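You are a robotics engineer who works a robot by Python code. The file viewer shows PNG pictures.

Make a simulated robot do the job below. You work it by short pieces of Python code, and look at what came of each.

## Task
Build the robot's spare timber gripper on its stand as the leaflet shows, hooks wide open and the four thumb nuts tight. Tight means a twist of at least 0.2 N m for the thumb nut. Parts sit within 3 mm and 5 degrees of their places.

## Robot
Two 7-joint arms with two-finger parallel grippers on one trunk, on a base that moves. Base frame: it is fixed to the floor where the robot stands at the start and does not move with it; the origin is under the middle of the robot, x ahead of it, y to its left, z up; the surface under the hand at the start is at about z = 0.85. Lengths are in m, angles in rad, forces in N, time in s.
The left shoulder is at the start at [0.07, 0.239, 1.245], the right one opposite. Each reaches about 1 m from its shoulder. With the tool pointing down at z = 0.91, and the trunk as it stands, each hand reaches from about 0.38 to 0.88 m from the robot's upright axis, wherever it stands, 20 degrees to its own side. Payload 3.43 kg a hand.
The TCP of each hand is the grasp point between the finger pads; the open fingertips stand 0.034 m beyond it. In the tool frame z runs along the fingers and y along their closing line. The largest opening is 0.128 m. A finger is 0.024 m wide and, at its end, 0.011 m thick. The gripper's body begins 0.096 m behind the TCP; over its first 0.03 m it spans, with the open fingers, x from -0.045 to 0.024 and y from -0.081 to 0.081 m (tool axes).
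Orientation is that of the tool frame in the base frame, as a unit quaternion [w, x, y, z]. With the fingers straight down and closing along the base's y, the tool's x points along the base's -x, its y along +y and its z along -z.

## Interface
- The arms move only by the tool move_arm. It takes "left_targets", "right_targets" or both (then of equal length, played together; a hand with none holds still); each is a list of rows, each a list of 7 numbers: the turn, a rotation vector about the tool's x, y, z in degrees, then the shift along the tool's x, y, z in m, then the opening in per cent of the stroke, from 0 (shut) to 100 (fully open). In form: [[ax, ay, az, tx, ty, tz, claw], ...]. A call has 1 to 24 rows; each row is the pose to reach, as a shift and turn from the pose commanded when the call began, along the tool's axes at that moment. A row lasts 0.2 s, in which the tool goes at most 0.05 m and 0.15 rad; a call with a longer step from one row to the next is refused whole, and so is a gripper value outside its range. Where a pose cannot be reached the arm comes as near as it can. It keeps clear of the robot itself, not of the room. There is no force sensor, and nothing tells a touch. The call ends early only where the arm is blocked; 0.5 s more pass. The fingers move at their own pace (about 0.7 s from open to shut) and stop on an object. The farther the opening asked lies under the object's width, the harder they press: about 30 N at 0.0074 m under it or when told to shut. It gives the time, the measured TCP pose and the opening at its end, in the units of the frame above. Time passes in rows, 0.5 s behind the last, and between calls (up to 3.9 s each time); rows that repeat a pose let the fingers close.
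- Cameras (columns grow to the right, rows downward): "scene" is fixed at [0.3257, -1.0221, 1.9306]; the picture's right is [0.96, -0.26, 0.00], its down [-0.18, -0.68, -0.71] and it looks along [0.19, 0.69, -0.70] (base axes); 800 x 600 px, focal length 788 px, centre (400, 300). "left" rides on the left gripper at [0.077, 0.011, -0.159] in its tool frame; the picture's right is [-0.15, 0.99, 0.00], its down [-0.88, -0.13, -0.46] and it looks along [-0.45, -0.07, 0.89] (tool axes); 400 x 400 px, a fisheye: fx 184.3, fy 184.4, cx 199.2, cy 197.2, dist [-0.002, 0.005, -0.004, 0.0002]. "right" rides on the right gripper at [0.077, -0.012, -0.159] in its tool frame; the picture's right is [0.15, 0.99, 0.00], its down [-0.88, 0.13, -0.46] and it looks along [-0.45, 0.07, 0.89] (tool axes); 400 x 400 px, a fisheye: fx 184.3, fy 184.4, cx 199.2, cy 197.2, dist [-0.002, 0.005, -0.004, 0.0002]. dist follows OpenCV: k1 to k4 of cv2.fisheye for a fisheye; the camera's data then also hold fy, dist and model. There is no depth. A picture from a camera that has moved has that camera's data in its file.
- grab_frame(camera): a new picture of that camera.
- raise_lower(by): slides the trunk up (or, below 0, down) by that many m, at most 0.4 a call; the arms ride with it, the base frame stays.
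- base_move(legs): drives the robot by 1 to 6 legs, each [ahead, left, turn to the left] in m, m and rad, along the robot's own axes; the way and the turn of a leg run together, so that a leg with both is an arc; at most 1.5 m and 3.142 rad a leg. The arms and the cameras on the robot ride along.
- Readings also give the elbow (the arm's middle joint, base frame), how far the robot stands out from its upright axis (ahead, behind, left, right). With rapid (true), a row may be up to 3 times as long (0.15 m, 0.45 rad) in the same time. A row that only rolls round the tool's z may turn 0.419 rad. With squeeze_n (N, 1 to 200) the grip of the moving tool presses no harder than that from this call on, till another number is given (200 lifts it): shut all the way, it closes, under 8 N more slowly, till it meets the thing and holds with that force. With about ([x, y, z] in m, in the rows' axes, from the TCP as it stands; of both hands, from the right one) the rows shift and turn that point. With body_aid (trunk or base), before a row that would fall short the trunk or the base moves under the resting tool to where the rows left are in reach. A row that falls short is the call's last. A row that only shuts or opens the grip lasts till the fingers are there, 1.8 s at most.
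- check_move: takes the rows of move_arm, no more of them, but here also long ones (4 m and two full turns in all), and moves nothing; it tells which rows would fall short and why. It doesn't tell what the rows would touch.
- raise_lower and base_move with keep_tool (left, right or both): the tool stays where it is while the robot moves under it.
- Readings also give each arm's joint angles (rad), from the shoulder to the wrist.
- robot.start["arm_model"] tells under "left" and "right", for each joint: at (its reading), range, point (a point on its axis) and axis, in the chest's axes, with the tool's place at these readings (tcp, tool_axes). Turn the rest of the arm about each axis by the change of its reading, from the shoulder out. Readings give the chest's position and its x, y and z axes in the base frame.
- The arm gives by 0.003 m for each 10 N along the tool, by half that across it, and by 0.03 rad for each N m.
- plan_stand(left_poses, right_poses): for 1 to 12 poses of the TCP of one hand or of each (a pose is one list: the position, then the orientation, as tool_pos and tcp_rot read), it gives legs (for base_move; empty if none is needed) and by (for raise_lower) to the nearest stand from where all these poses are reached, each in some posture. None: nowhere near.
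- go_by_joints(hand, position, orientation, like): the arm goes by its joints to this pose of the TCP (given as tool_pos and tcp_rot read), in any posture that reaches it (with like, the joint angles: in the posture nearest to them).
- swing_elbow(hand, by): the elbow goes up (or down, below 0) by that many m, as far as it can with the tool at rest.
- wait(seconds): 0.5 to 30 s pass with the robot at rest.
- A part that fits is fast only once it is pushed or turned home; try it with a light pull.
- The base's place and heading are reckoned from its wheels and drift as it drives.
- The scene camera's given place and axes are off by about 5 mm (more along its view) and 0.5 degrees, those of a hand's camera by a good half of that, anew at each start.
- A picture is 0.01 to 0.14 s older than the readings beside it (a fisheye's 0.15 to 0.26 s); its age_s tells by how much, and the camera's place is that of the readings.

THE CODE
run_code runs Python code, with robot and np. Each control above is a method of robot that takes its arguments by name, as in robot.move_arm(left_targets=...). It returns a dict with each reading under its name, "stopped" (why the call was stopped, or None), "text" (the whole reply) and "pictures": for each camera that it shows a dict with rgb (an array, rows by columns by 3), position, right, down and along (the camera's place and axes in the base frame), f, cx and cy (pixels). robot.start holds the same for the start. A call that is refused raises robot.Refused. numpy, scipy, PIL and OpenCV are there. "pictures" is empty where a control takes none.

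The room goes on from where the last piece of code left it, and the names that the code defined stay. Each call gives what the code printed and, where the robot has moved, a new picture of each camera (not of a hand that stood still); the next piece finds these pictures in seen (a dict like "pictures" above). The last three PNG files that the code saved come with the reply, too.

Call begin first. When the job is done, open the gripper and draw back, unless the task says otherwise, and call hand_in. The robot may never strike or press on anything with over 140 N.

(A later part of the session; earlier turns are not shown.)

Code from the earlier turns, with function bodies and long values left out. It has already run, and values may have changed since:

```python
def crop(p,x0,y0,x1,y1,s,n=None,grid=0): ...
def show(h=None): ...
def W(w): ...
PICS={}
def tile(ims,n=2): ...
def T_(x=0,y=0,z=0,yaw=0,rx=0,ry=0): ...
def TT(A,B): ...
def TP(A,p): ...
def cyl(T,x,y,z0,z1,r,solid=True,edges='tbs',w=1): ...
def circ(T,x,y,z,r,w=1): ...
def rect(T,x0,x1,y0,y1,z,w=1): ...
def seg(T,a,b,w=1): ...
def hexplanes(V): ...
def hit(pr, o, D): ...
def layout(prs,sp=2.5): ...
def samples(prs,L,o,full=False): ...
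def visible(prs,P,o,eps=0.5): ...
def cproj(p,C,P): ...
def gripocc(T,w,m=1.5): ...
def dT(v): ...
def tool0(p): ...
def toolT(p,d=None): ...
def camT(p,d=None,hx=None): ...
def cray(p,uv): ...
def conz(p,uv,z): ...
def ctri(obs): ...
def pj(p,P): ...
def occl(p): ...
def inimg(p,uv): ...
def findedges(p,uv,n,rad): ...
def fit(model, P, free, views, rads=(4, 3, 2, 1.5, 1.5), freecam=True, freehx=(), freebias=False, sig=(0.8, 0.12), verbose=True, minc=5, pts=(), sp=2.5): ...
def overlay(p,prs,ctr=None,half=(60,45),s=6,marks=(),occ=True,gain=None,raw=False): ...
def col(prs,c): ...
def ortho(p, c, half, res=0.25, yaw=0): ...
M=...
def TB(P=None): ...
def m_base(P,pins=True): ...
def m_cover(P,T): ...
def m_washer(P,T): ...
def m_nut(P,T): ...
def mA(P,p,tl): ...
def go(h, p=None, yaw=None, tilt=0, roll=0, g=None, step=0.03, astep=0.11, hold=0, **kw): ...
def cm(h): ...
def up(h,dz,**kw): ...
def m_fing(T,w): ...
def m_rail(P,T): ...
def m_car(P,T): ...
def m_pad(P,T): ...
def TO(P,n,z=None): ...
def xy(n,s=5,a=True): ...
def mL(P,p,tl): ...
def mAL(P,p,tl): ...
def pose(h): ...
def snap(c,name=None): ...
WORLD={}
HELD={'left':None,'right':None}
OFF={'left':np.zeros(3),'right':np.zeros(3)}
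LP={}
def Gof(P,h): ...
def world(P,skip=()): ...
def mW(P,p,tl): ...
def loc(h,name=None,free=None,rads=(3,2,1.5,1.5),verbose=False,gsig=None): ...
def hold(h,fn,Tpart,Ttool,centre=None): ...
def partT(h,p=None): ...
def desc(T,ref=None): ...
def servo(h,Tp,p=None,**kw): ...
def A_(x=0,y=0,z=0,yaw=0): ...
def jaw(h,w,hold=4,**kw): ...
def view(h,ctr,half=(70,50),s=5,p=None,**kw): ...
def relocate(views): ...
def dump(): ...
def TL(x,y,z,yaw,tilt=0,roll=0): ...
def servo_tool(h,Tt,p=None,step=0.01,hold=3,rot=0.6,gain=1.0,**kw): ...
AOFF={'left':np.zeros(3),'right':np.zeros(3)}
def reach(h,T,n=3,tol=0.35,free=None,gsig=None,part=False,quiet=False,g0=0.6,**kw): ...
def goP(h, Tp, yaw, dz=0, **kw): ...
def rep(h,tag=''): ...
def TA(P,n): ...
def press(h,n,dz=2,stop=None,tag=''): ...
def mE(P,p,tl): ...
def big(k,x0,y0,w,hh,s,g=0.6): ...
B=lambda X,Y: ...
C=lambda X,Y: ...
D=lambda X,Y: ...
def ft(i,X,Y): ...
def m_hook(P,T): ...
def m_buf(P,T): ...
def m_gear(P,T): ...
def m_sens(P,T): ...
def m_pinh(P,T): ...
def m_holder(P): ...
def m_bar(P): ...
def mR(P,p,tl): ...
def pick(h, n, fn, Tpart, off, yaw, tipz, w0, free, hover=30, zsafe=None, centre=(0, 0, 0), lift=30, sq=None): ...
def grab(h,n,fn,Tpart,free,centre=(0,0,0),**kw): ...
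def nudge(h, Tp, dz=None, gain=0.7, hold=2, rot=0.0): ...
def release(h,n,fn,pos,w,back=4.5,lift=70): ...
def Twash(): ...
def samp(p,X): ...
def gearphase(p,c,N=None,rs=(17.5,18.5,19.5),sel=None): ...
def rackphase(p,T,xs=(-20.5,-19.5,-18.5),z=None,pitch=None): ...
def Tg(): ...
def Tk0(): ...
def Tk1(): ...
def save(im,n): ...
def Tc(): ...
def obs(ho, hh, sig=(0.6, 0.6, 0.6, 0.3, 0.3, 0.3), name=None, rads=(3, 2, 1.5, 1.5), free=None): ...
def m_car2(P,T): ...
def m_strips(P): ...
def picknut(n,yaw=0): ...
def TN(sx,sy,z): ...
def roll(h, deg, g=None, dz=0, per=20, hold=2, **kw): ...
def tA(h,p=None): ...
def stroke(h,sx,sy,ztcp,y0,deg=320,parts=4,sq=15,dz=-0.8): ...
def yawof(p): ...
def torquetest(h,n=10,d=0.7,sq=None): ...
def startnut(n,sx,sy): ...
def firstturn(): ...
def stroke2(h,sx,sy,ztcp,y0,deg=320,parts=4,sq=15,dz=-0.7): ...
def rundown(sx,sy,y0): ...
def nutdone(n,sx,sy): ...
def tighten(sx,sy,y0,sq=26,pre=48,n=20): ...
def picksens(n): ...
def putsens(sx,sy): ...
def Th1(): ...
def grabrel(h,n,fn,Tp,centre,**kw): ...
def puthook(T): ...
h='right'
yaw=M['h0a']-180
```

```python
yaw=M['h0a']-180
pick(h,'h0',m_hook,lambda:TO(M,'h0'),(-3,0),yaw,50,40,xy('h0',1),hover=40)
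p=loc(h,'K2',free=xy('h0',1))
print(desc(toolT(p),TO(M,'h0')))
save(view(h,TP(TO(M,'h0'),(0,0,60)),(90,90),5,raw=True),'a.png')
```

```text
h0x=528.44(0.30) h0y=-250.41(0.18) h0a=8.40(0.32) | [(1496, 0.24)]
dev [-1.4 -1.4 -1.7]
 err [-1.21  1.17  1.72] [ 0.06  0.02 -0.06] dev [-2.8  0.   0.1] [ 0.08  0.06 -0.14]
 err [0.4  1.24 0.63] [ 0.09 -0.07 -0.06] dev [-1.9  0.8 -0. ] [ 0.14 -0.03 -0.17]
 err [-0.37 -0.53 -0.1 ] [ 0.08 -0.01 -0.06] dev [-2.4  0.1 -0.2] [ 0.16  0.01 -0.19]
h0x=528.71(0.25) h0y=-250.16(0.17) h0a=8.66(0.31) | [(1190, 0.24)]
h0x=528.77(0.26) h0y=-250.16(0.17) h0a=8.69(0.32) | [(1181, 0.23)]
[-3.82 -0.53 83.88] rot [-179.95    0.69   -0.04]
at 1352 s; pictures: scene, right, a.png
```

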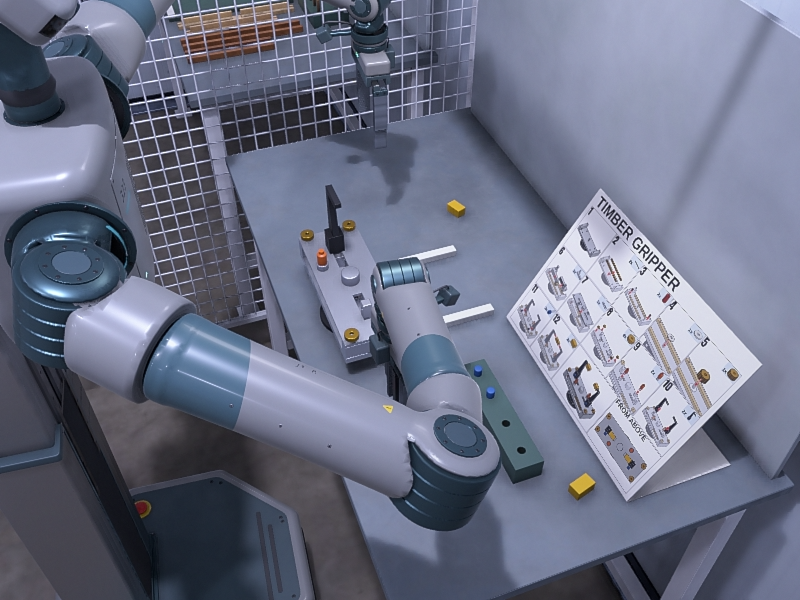

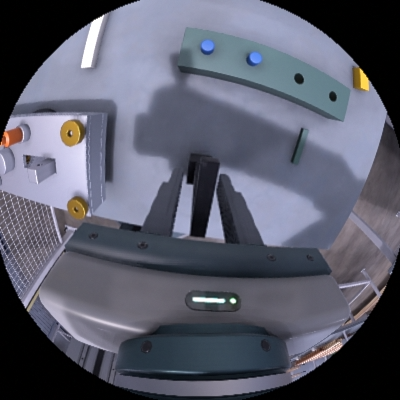

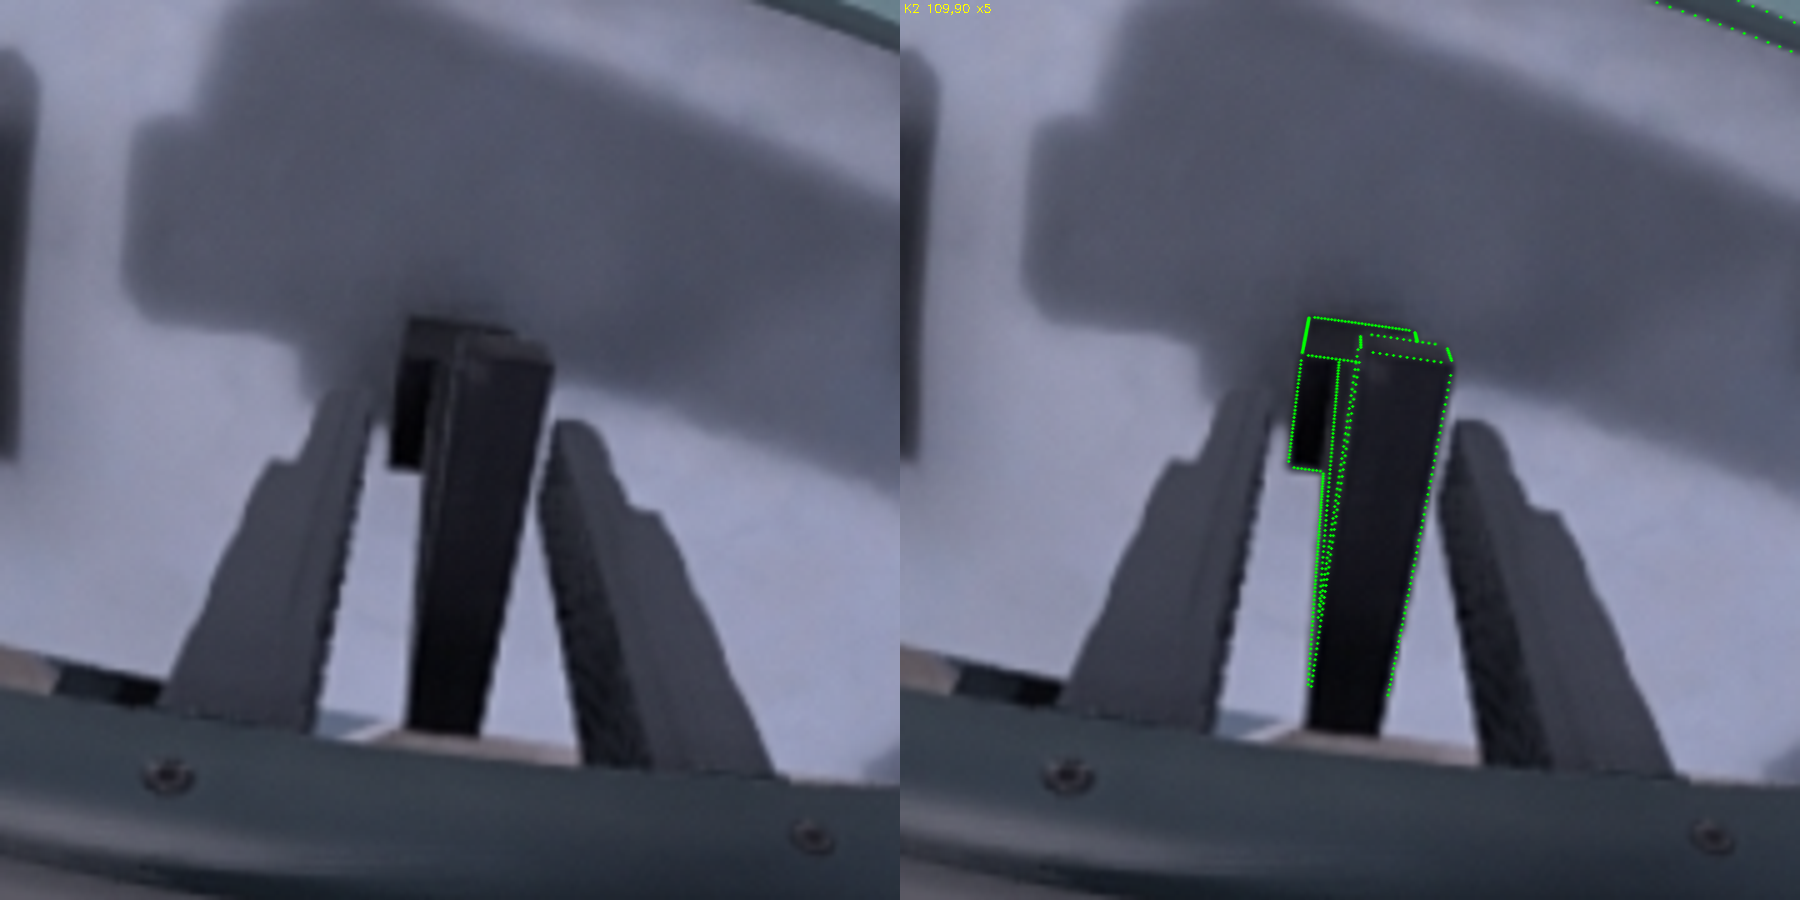

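```python
grabrel(h,'h0',m_hook,TO(M,'h0'),(0,0,65))
up(h,40,step=0.015,hold=2)
p=loc(h,gsig=(0.5,0.3,0.5,0.3,0.4,0.3)); print(desc(partT(h),TO(M,'h0')))
up(h,110,step=0.025,hold=2)
print(cm(h))
p=loc(h,gsig=(0.5,0.3,0.5,0.3,0.4,0.3))
save(view(h,TP(partT(h),(0,0,60)),(90,90),5,raw=True),'a.png')
```

```text
w 12.0 G [ 3.78  0.05 83.88] [[1.0, -0.008, 0.0], [-0.008, -1.0, -0.001], [0.0, 0.001, -1.0]]
gr0=0.20(0.27) gr1=0.06(0.21) gr2=-0.03(0.48) gr3=0.21(0.13) gr4=0.03(0.14) gr5=0.04(0.28) | [(1442, 0.24)]
[-1.5  -1.46 37.99] rot [0.22 0.06 0.03]
[ 527.4723 -251.4777 1084.4   ]
gr0=0.15(0.26) gr1=0.06(0.21) gr2=-0.07(0.48) gr3=0.30(0.12) gr4=0.01(0.14) gr5=0.08(0.27) | [(2047, 0.31)]
at 1356 s; pictures: scene, right, a.png
```

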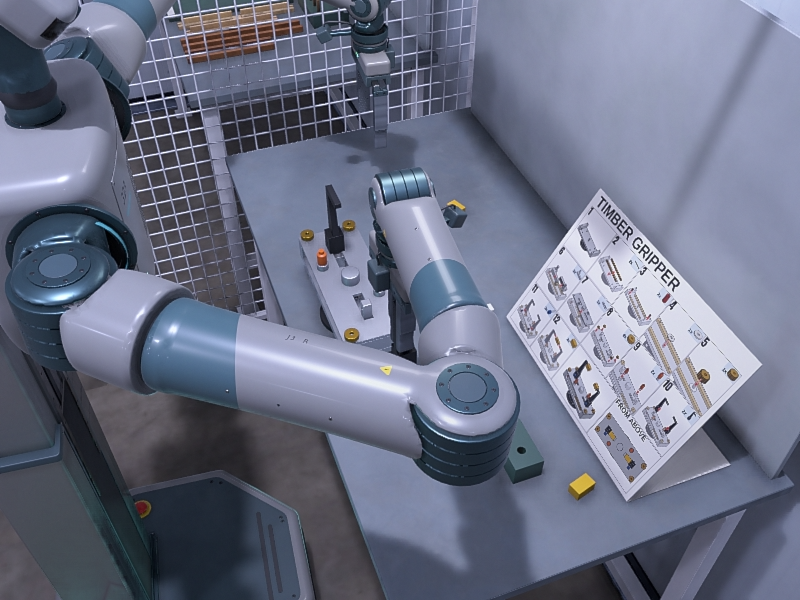

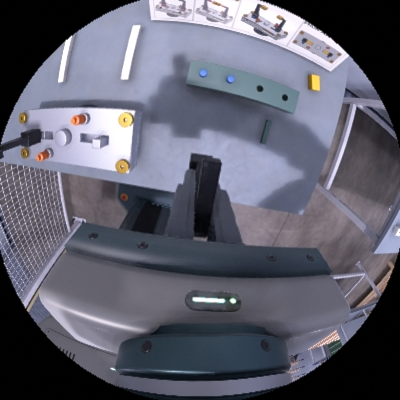

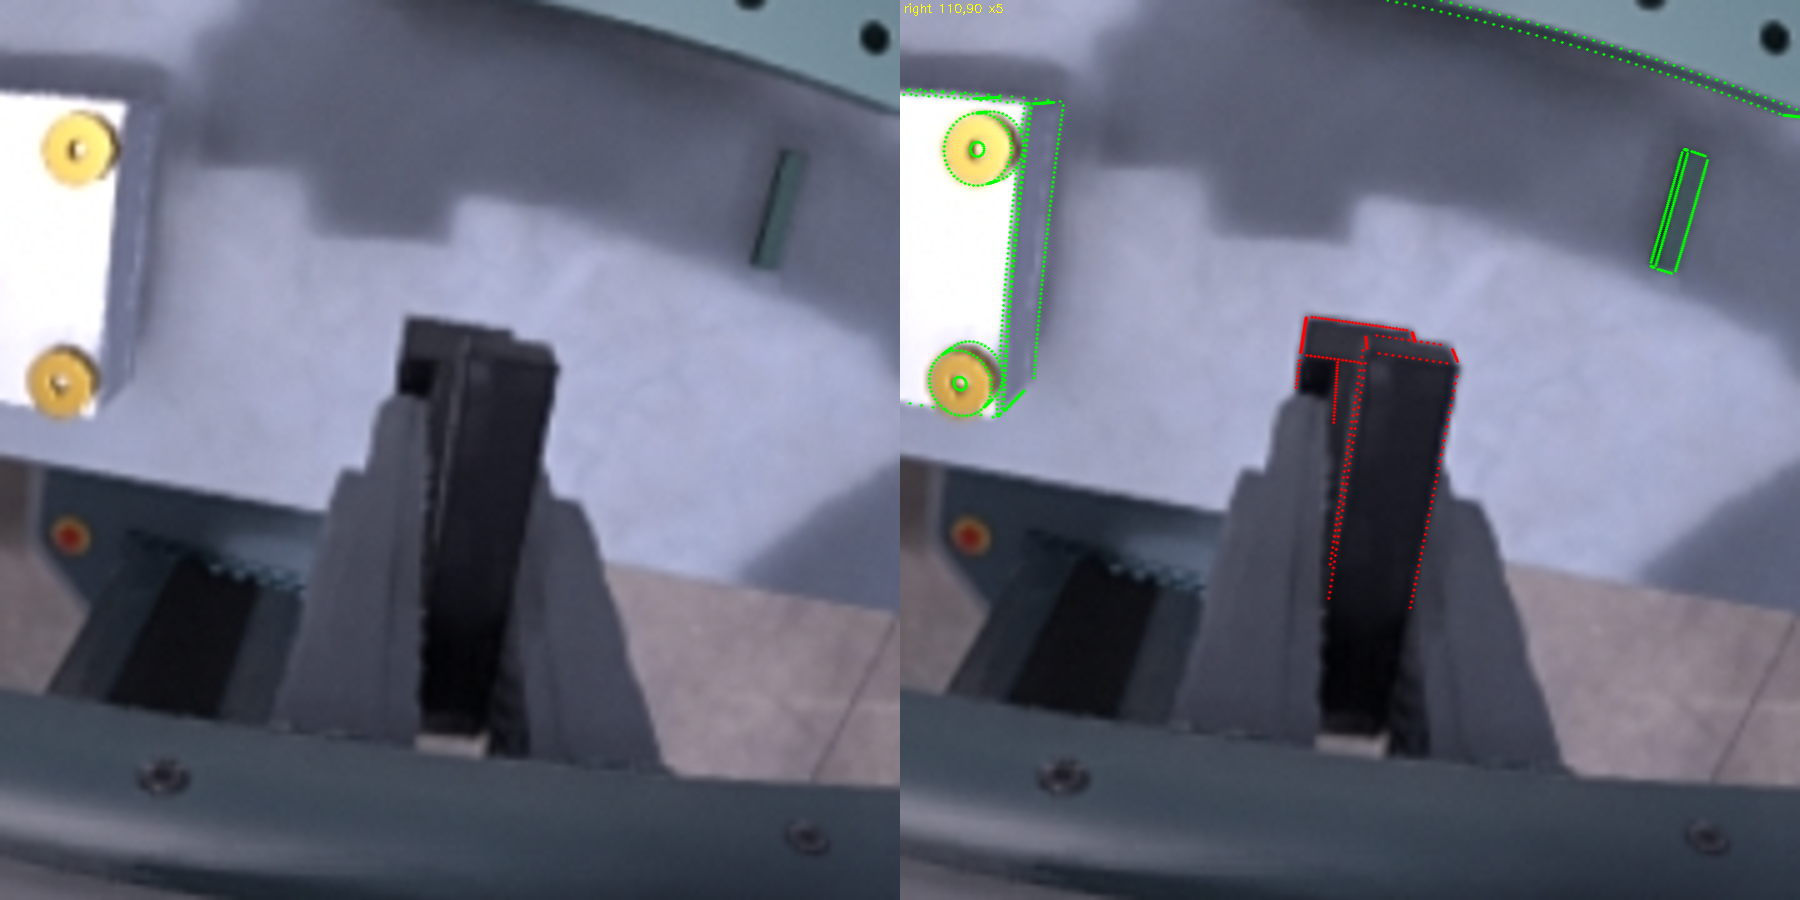

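```python
goP(h,A_(0,-135,95,90),-84.5,hold=3)
show(h)
p=loc(h,'K3',free=dict(k1x=0.5,k1y=1),gsig=(0.5,0.3,0.5,0.3,0.4,0.3)); print(desc(partT(h)))
a=view(h,TP(A_(0,-94,60),(0,0,0)),(70,60),6,raw=True)
save(a,'a.png')
```

```text
right [ 0.5121 -0.1182  1.0806] rpy [ -0.08  -0.08 -84.44] w 0.012 q [1.522, 0.305, -1.566, 2.094, -1.62, 1.585, 0.119] elb [0.5475, -0.4547, 1.3135] stop None t 1359.4
k1x=-0.38(0.31) k1y=-94.21(0.36) gr0=0.12(0.29) gr1=0.11(0.23) gr2=-0.08(0.48) gr3=0.29(0.13) gr4=-0.03(0.18) gr5=0.12(0.28) | [(1348, 0.25)]
[  -3.55 -134.17   94.59] rot [ 0.13  0.35 90.46]
at 1359 s; pictures: scene, right, a.png
```

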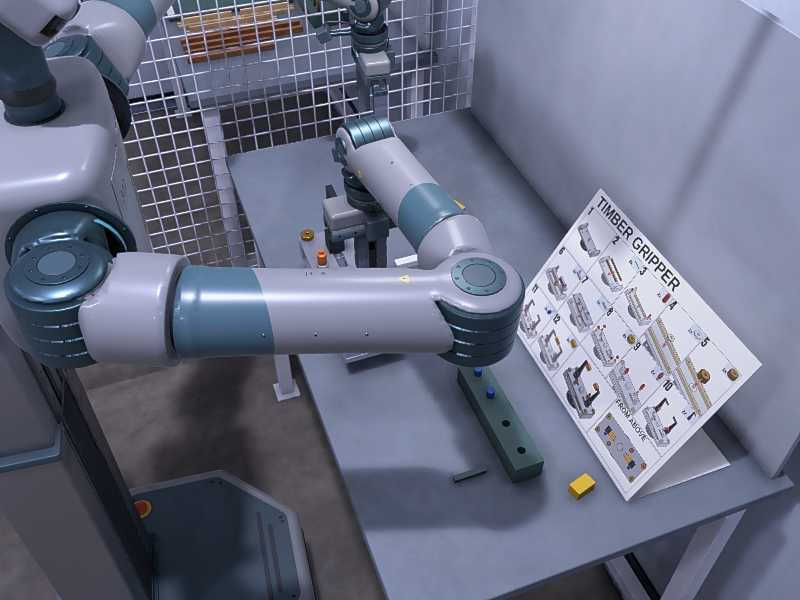

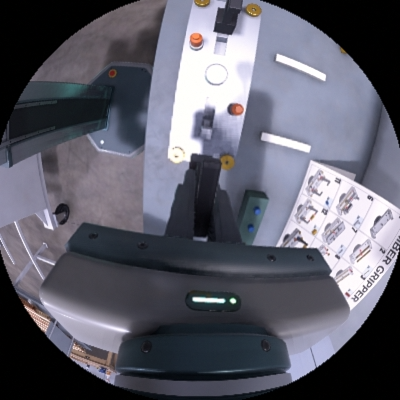

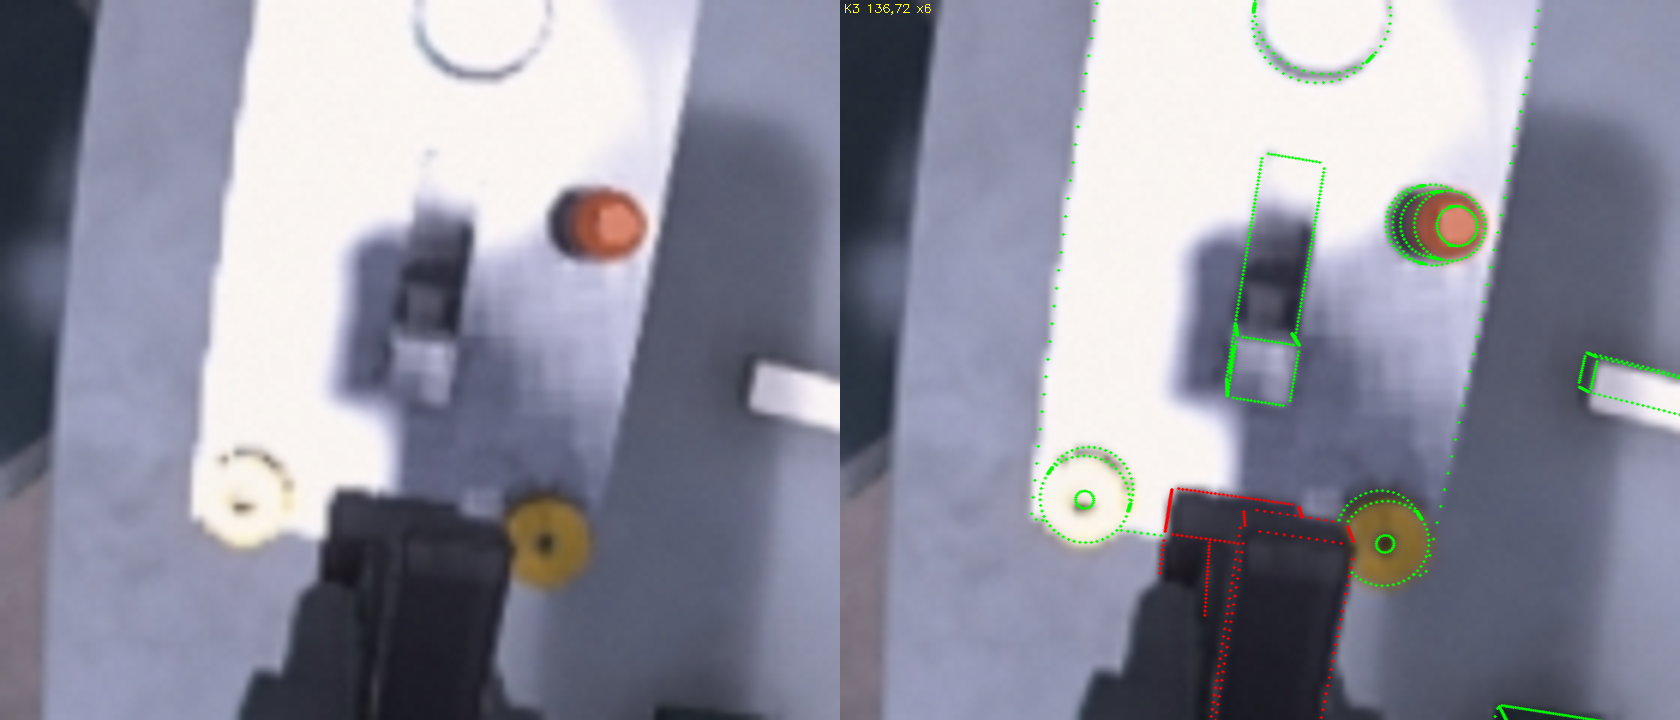

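```python
T=A_(-0.1,-94.2,33.6,90)
OFF[h]=LP[h]['dev'].copy(); AOFF[h]=LP[h]['adev']*0.5
reach(h,TT(T,T_(0,0,48)),2,part=True,step=0.02)
puthook(T)
```

```text
err [0.48 0.03 0.19] [ 0.08 -0.28 -0.21] dev [-3.1  0.6 -0.2] [ 0.01 -0.25 -0.1 ]
 err [ 0.25 -0.72 -0.14] [ 0.07 -0.29 -0.19] dev [-3.3 -0.2 -0.4] [ 0.04 -0.37 -0.17]
 err [ 1.33  0.16 -1.25] [-0.05 -0.15  0.26] dev [-2.1  0.4 -1.6] [-0.06 -0.34  0.21]
 err [-0.15 -0.2   0.09] [-0.08 -0.12 -0.17] dev [-2.6  0.3 -1.3] [-0.11 -0.37 -0.12]
 part [  0.79 -94.38  68.77] rot [-0.   -0.02 89.82] dev [-1.5  0.1 -1.2] [-0.02 -0.26 -0.13] w 12.0
 part [  0.44 -94.83  67.19] rot [-0.16  0.02 89.83] dev [-1.5 -0.2 -1.3] [-0.13 -0.35 -0.11] w 12.0
 part [  0.4  -94.59  66.59] rot [-0.12 -0.02 89.83] dev [-1.3 -0.3 -0.4] [-0.08 -0.35 -0.12] w 12.0
 part [ -0.12 -94.42  64.81] rot [-0.03  0.04 89.86] dev [-1.4 -0.4 -0.7] [-0.07 -0.25 -0.09] w 12.0
 part [ -0.26 -94.25  62.76] rot [ 0.1  0.2 89.9] dev [-1.3 -0.3 -0.7] [-0.1  -0.07 -0.05] w 12.0
 part [ -0.29 -93.87  61.41] rot [-0.04  0.06 89.84] dev [-1.7  0.1 -0.1] [-0.09 -0.25 -0.1 ] w 12.0
 part [ -0.36 -94.34  58.23] rot [ 0.1   0.04 89.87] dev [-1.7 -0.4 -0.3] [ 0.01 -0.16 -0.07] w 12.0
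 part [ -0.4  -94.36  53.73] rot [-0.05  0.07 89.82] dev [-2.  -0.3 -0.8] [-0.1  -0.25 -0.13] w 12.0
 part [ -0.21 -94.02  49.97] rot [ 0.17  0.18 89.92] dev [-1.7 -0.1 -0.5] [-0.05 -0.03 -0.03] w 12.0
 part [ -0.31 -94.37  46.94] rot [ 0.09 -0.12 89.87] dev [-2.1 -0.7  0.4] [ 0.11 -0.26 -0.08] w 12.0
 part [ -0.4  -94.31  42.42] rot [-0.09  0.03 89.84] dev [-2.4 -0.4 -0.1] [-0.1  -0.3  -0.11] w 12.0
 part [ -0.47 -94.22  39.25] rot [ 0.05 -0.06 89.84] dev [-2.5 -0.6 -0.3] [ 0.04 -0.25 -0.11] w 12.0
 part [ -0.52 -93.87  36.53] rot [-0.07 -0.02 89.84] dev [-2.8 -0.1 -1. ] [-0.05 -0.31 -0.11] w 12.0
 part [ -0.4  -94.22  35.86] rot [ 0.01 -0.03 89.84] dev [-2.8 -0.4  0.4] [ 0.   -0.26 -0.11] w 12.0
 part [ -0.36 -94.25  35.72] rot [-0.06 -0.01 89.84] dev [-3.  -0.4  2.2] [-0.05 -0.3  -0.1 ] w 12.0
at 1375 s; pictures: scene, right, a.png
```

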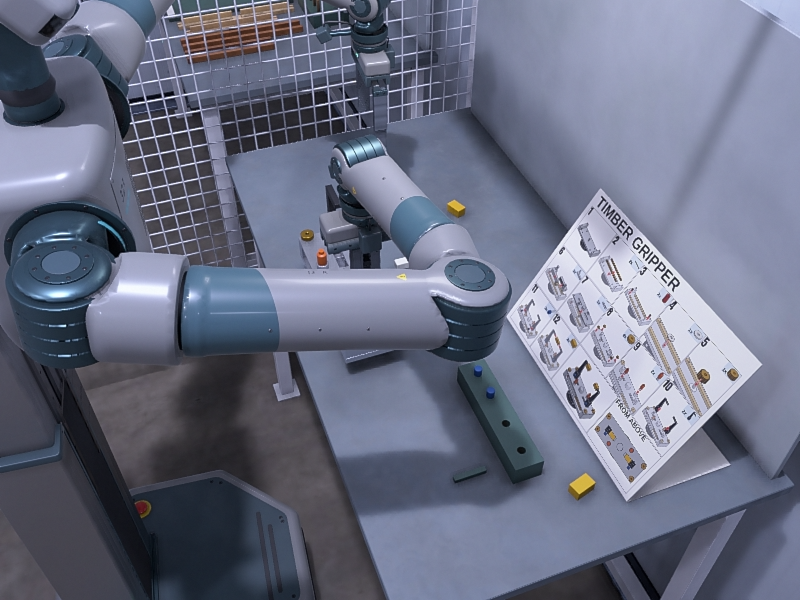

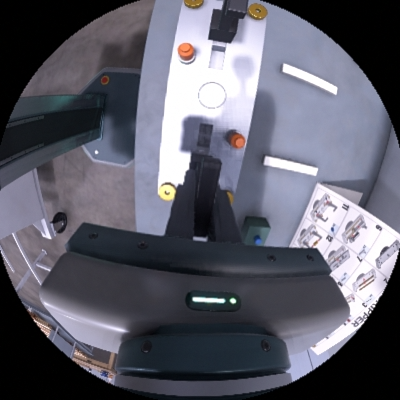

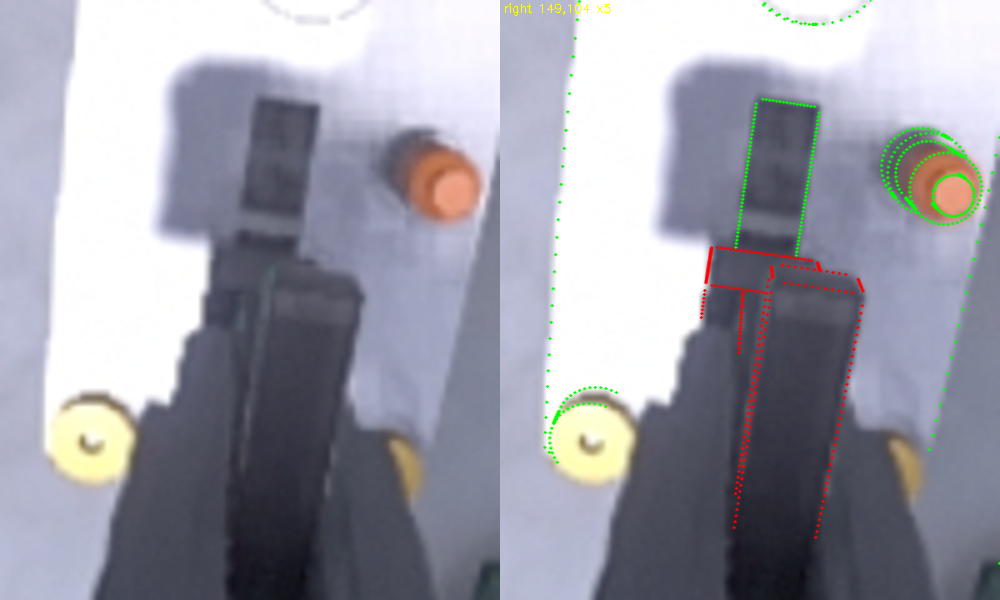

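```python
up(h,-2,hold=2); rep(h)
up(h,4.3,hold=2); rep(h)
print(jaw(h,40)); HELD[h]=None
M.update(h0x=-0.2,h0y=-94.2,h0a=90.,h0z=35.6)
WORLD['h0']=lambda P:m_hook(P,TA(P,'h0'))
up(h,115,step=0.02,hold=2)
p=loc(h,'K4',free=dict(h0x=1,h0y=1,h0a=1,h1x=1,h1y=1))
save(view(h,TP(A_(0,-20,100),(0,0,0)),(100,110),4,raw=True),'a.png'); dump()
```

```text
part [ -0.37 -94.32  35.98] rot [ 0.12  0.11 89.88] dev [-2.7 -0.5  4.5] [-0.04 -0.11 -0.07] w 12.0
 part [ -0.41 -94.32  35.89] rot [ 0.1   0.22 89.87] dev [-2.7 -0.4  0.1] [-0.12 -0.06 -0.08] w 12.0
39.699999999999996
h0x=-0.10(0.27) h0y=-94.52(0.43) h0a=89.89(0.45) h1x=0.18(0.24) h1y=93.90(0.33) | [(1447, 0.36)]
at 1379 s; pictures: scene, right, a.png
```

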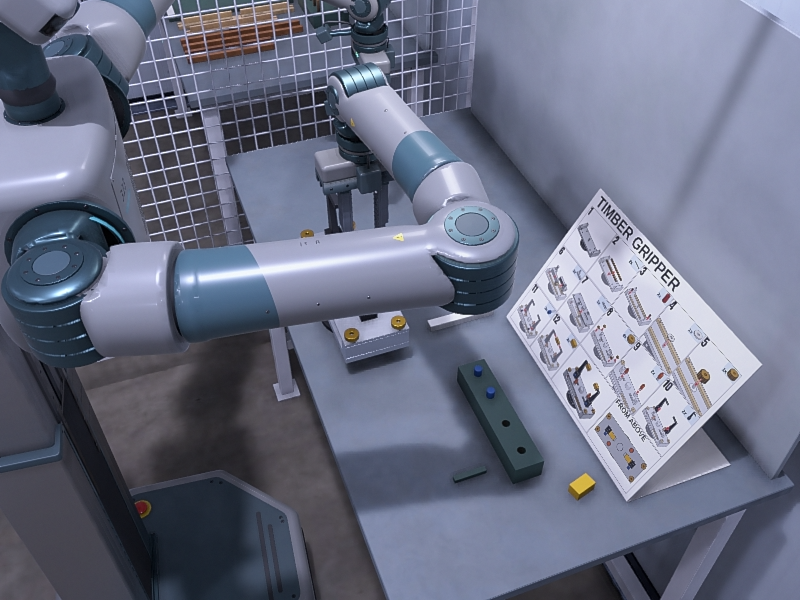

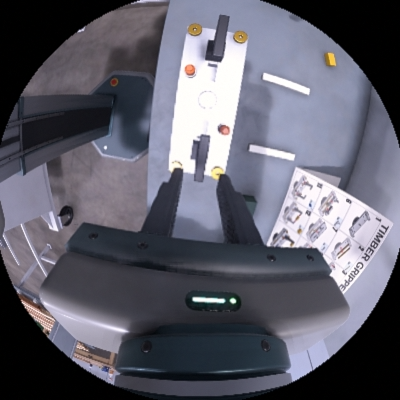

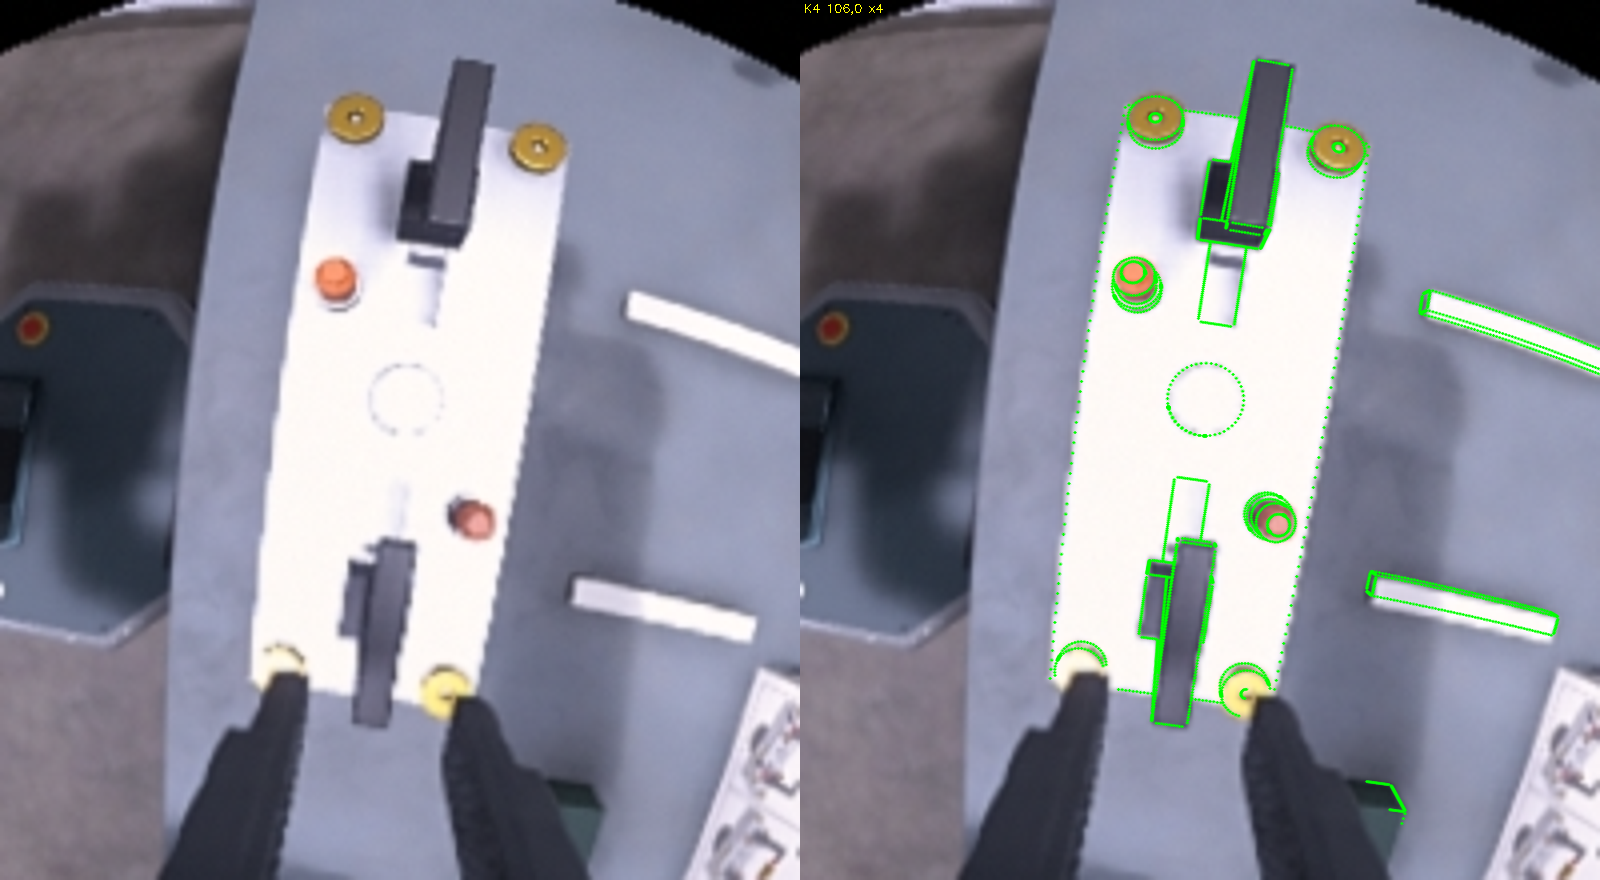

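```python
ims=[crop(PICS[k]['rgb'],40,20,360,260,3) for k in ['leafB37','leafB28','leafB21','leafB13']]
save(tile(ims,2),'a.png')
ims=[crop(PICS[k]['rgb'],40,20,360,260,3) for k in ['leafC8','leafC22','leafC35','leafB6']]
save(tile(ims,2),'b.png')
```

```text
at 1379 s; pictures: a.png, b.png
```

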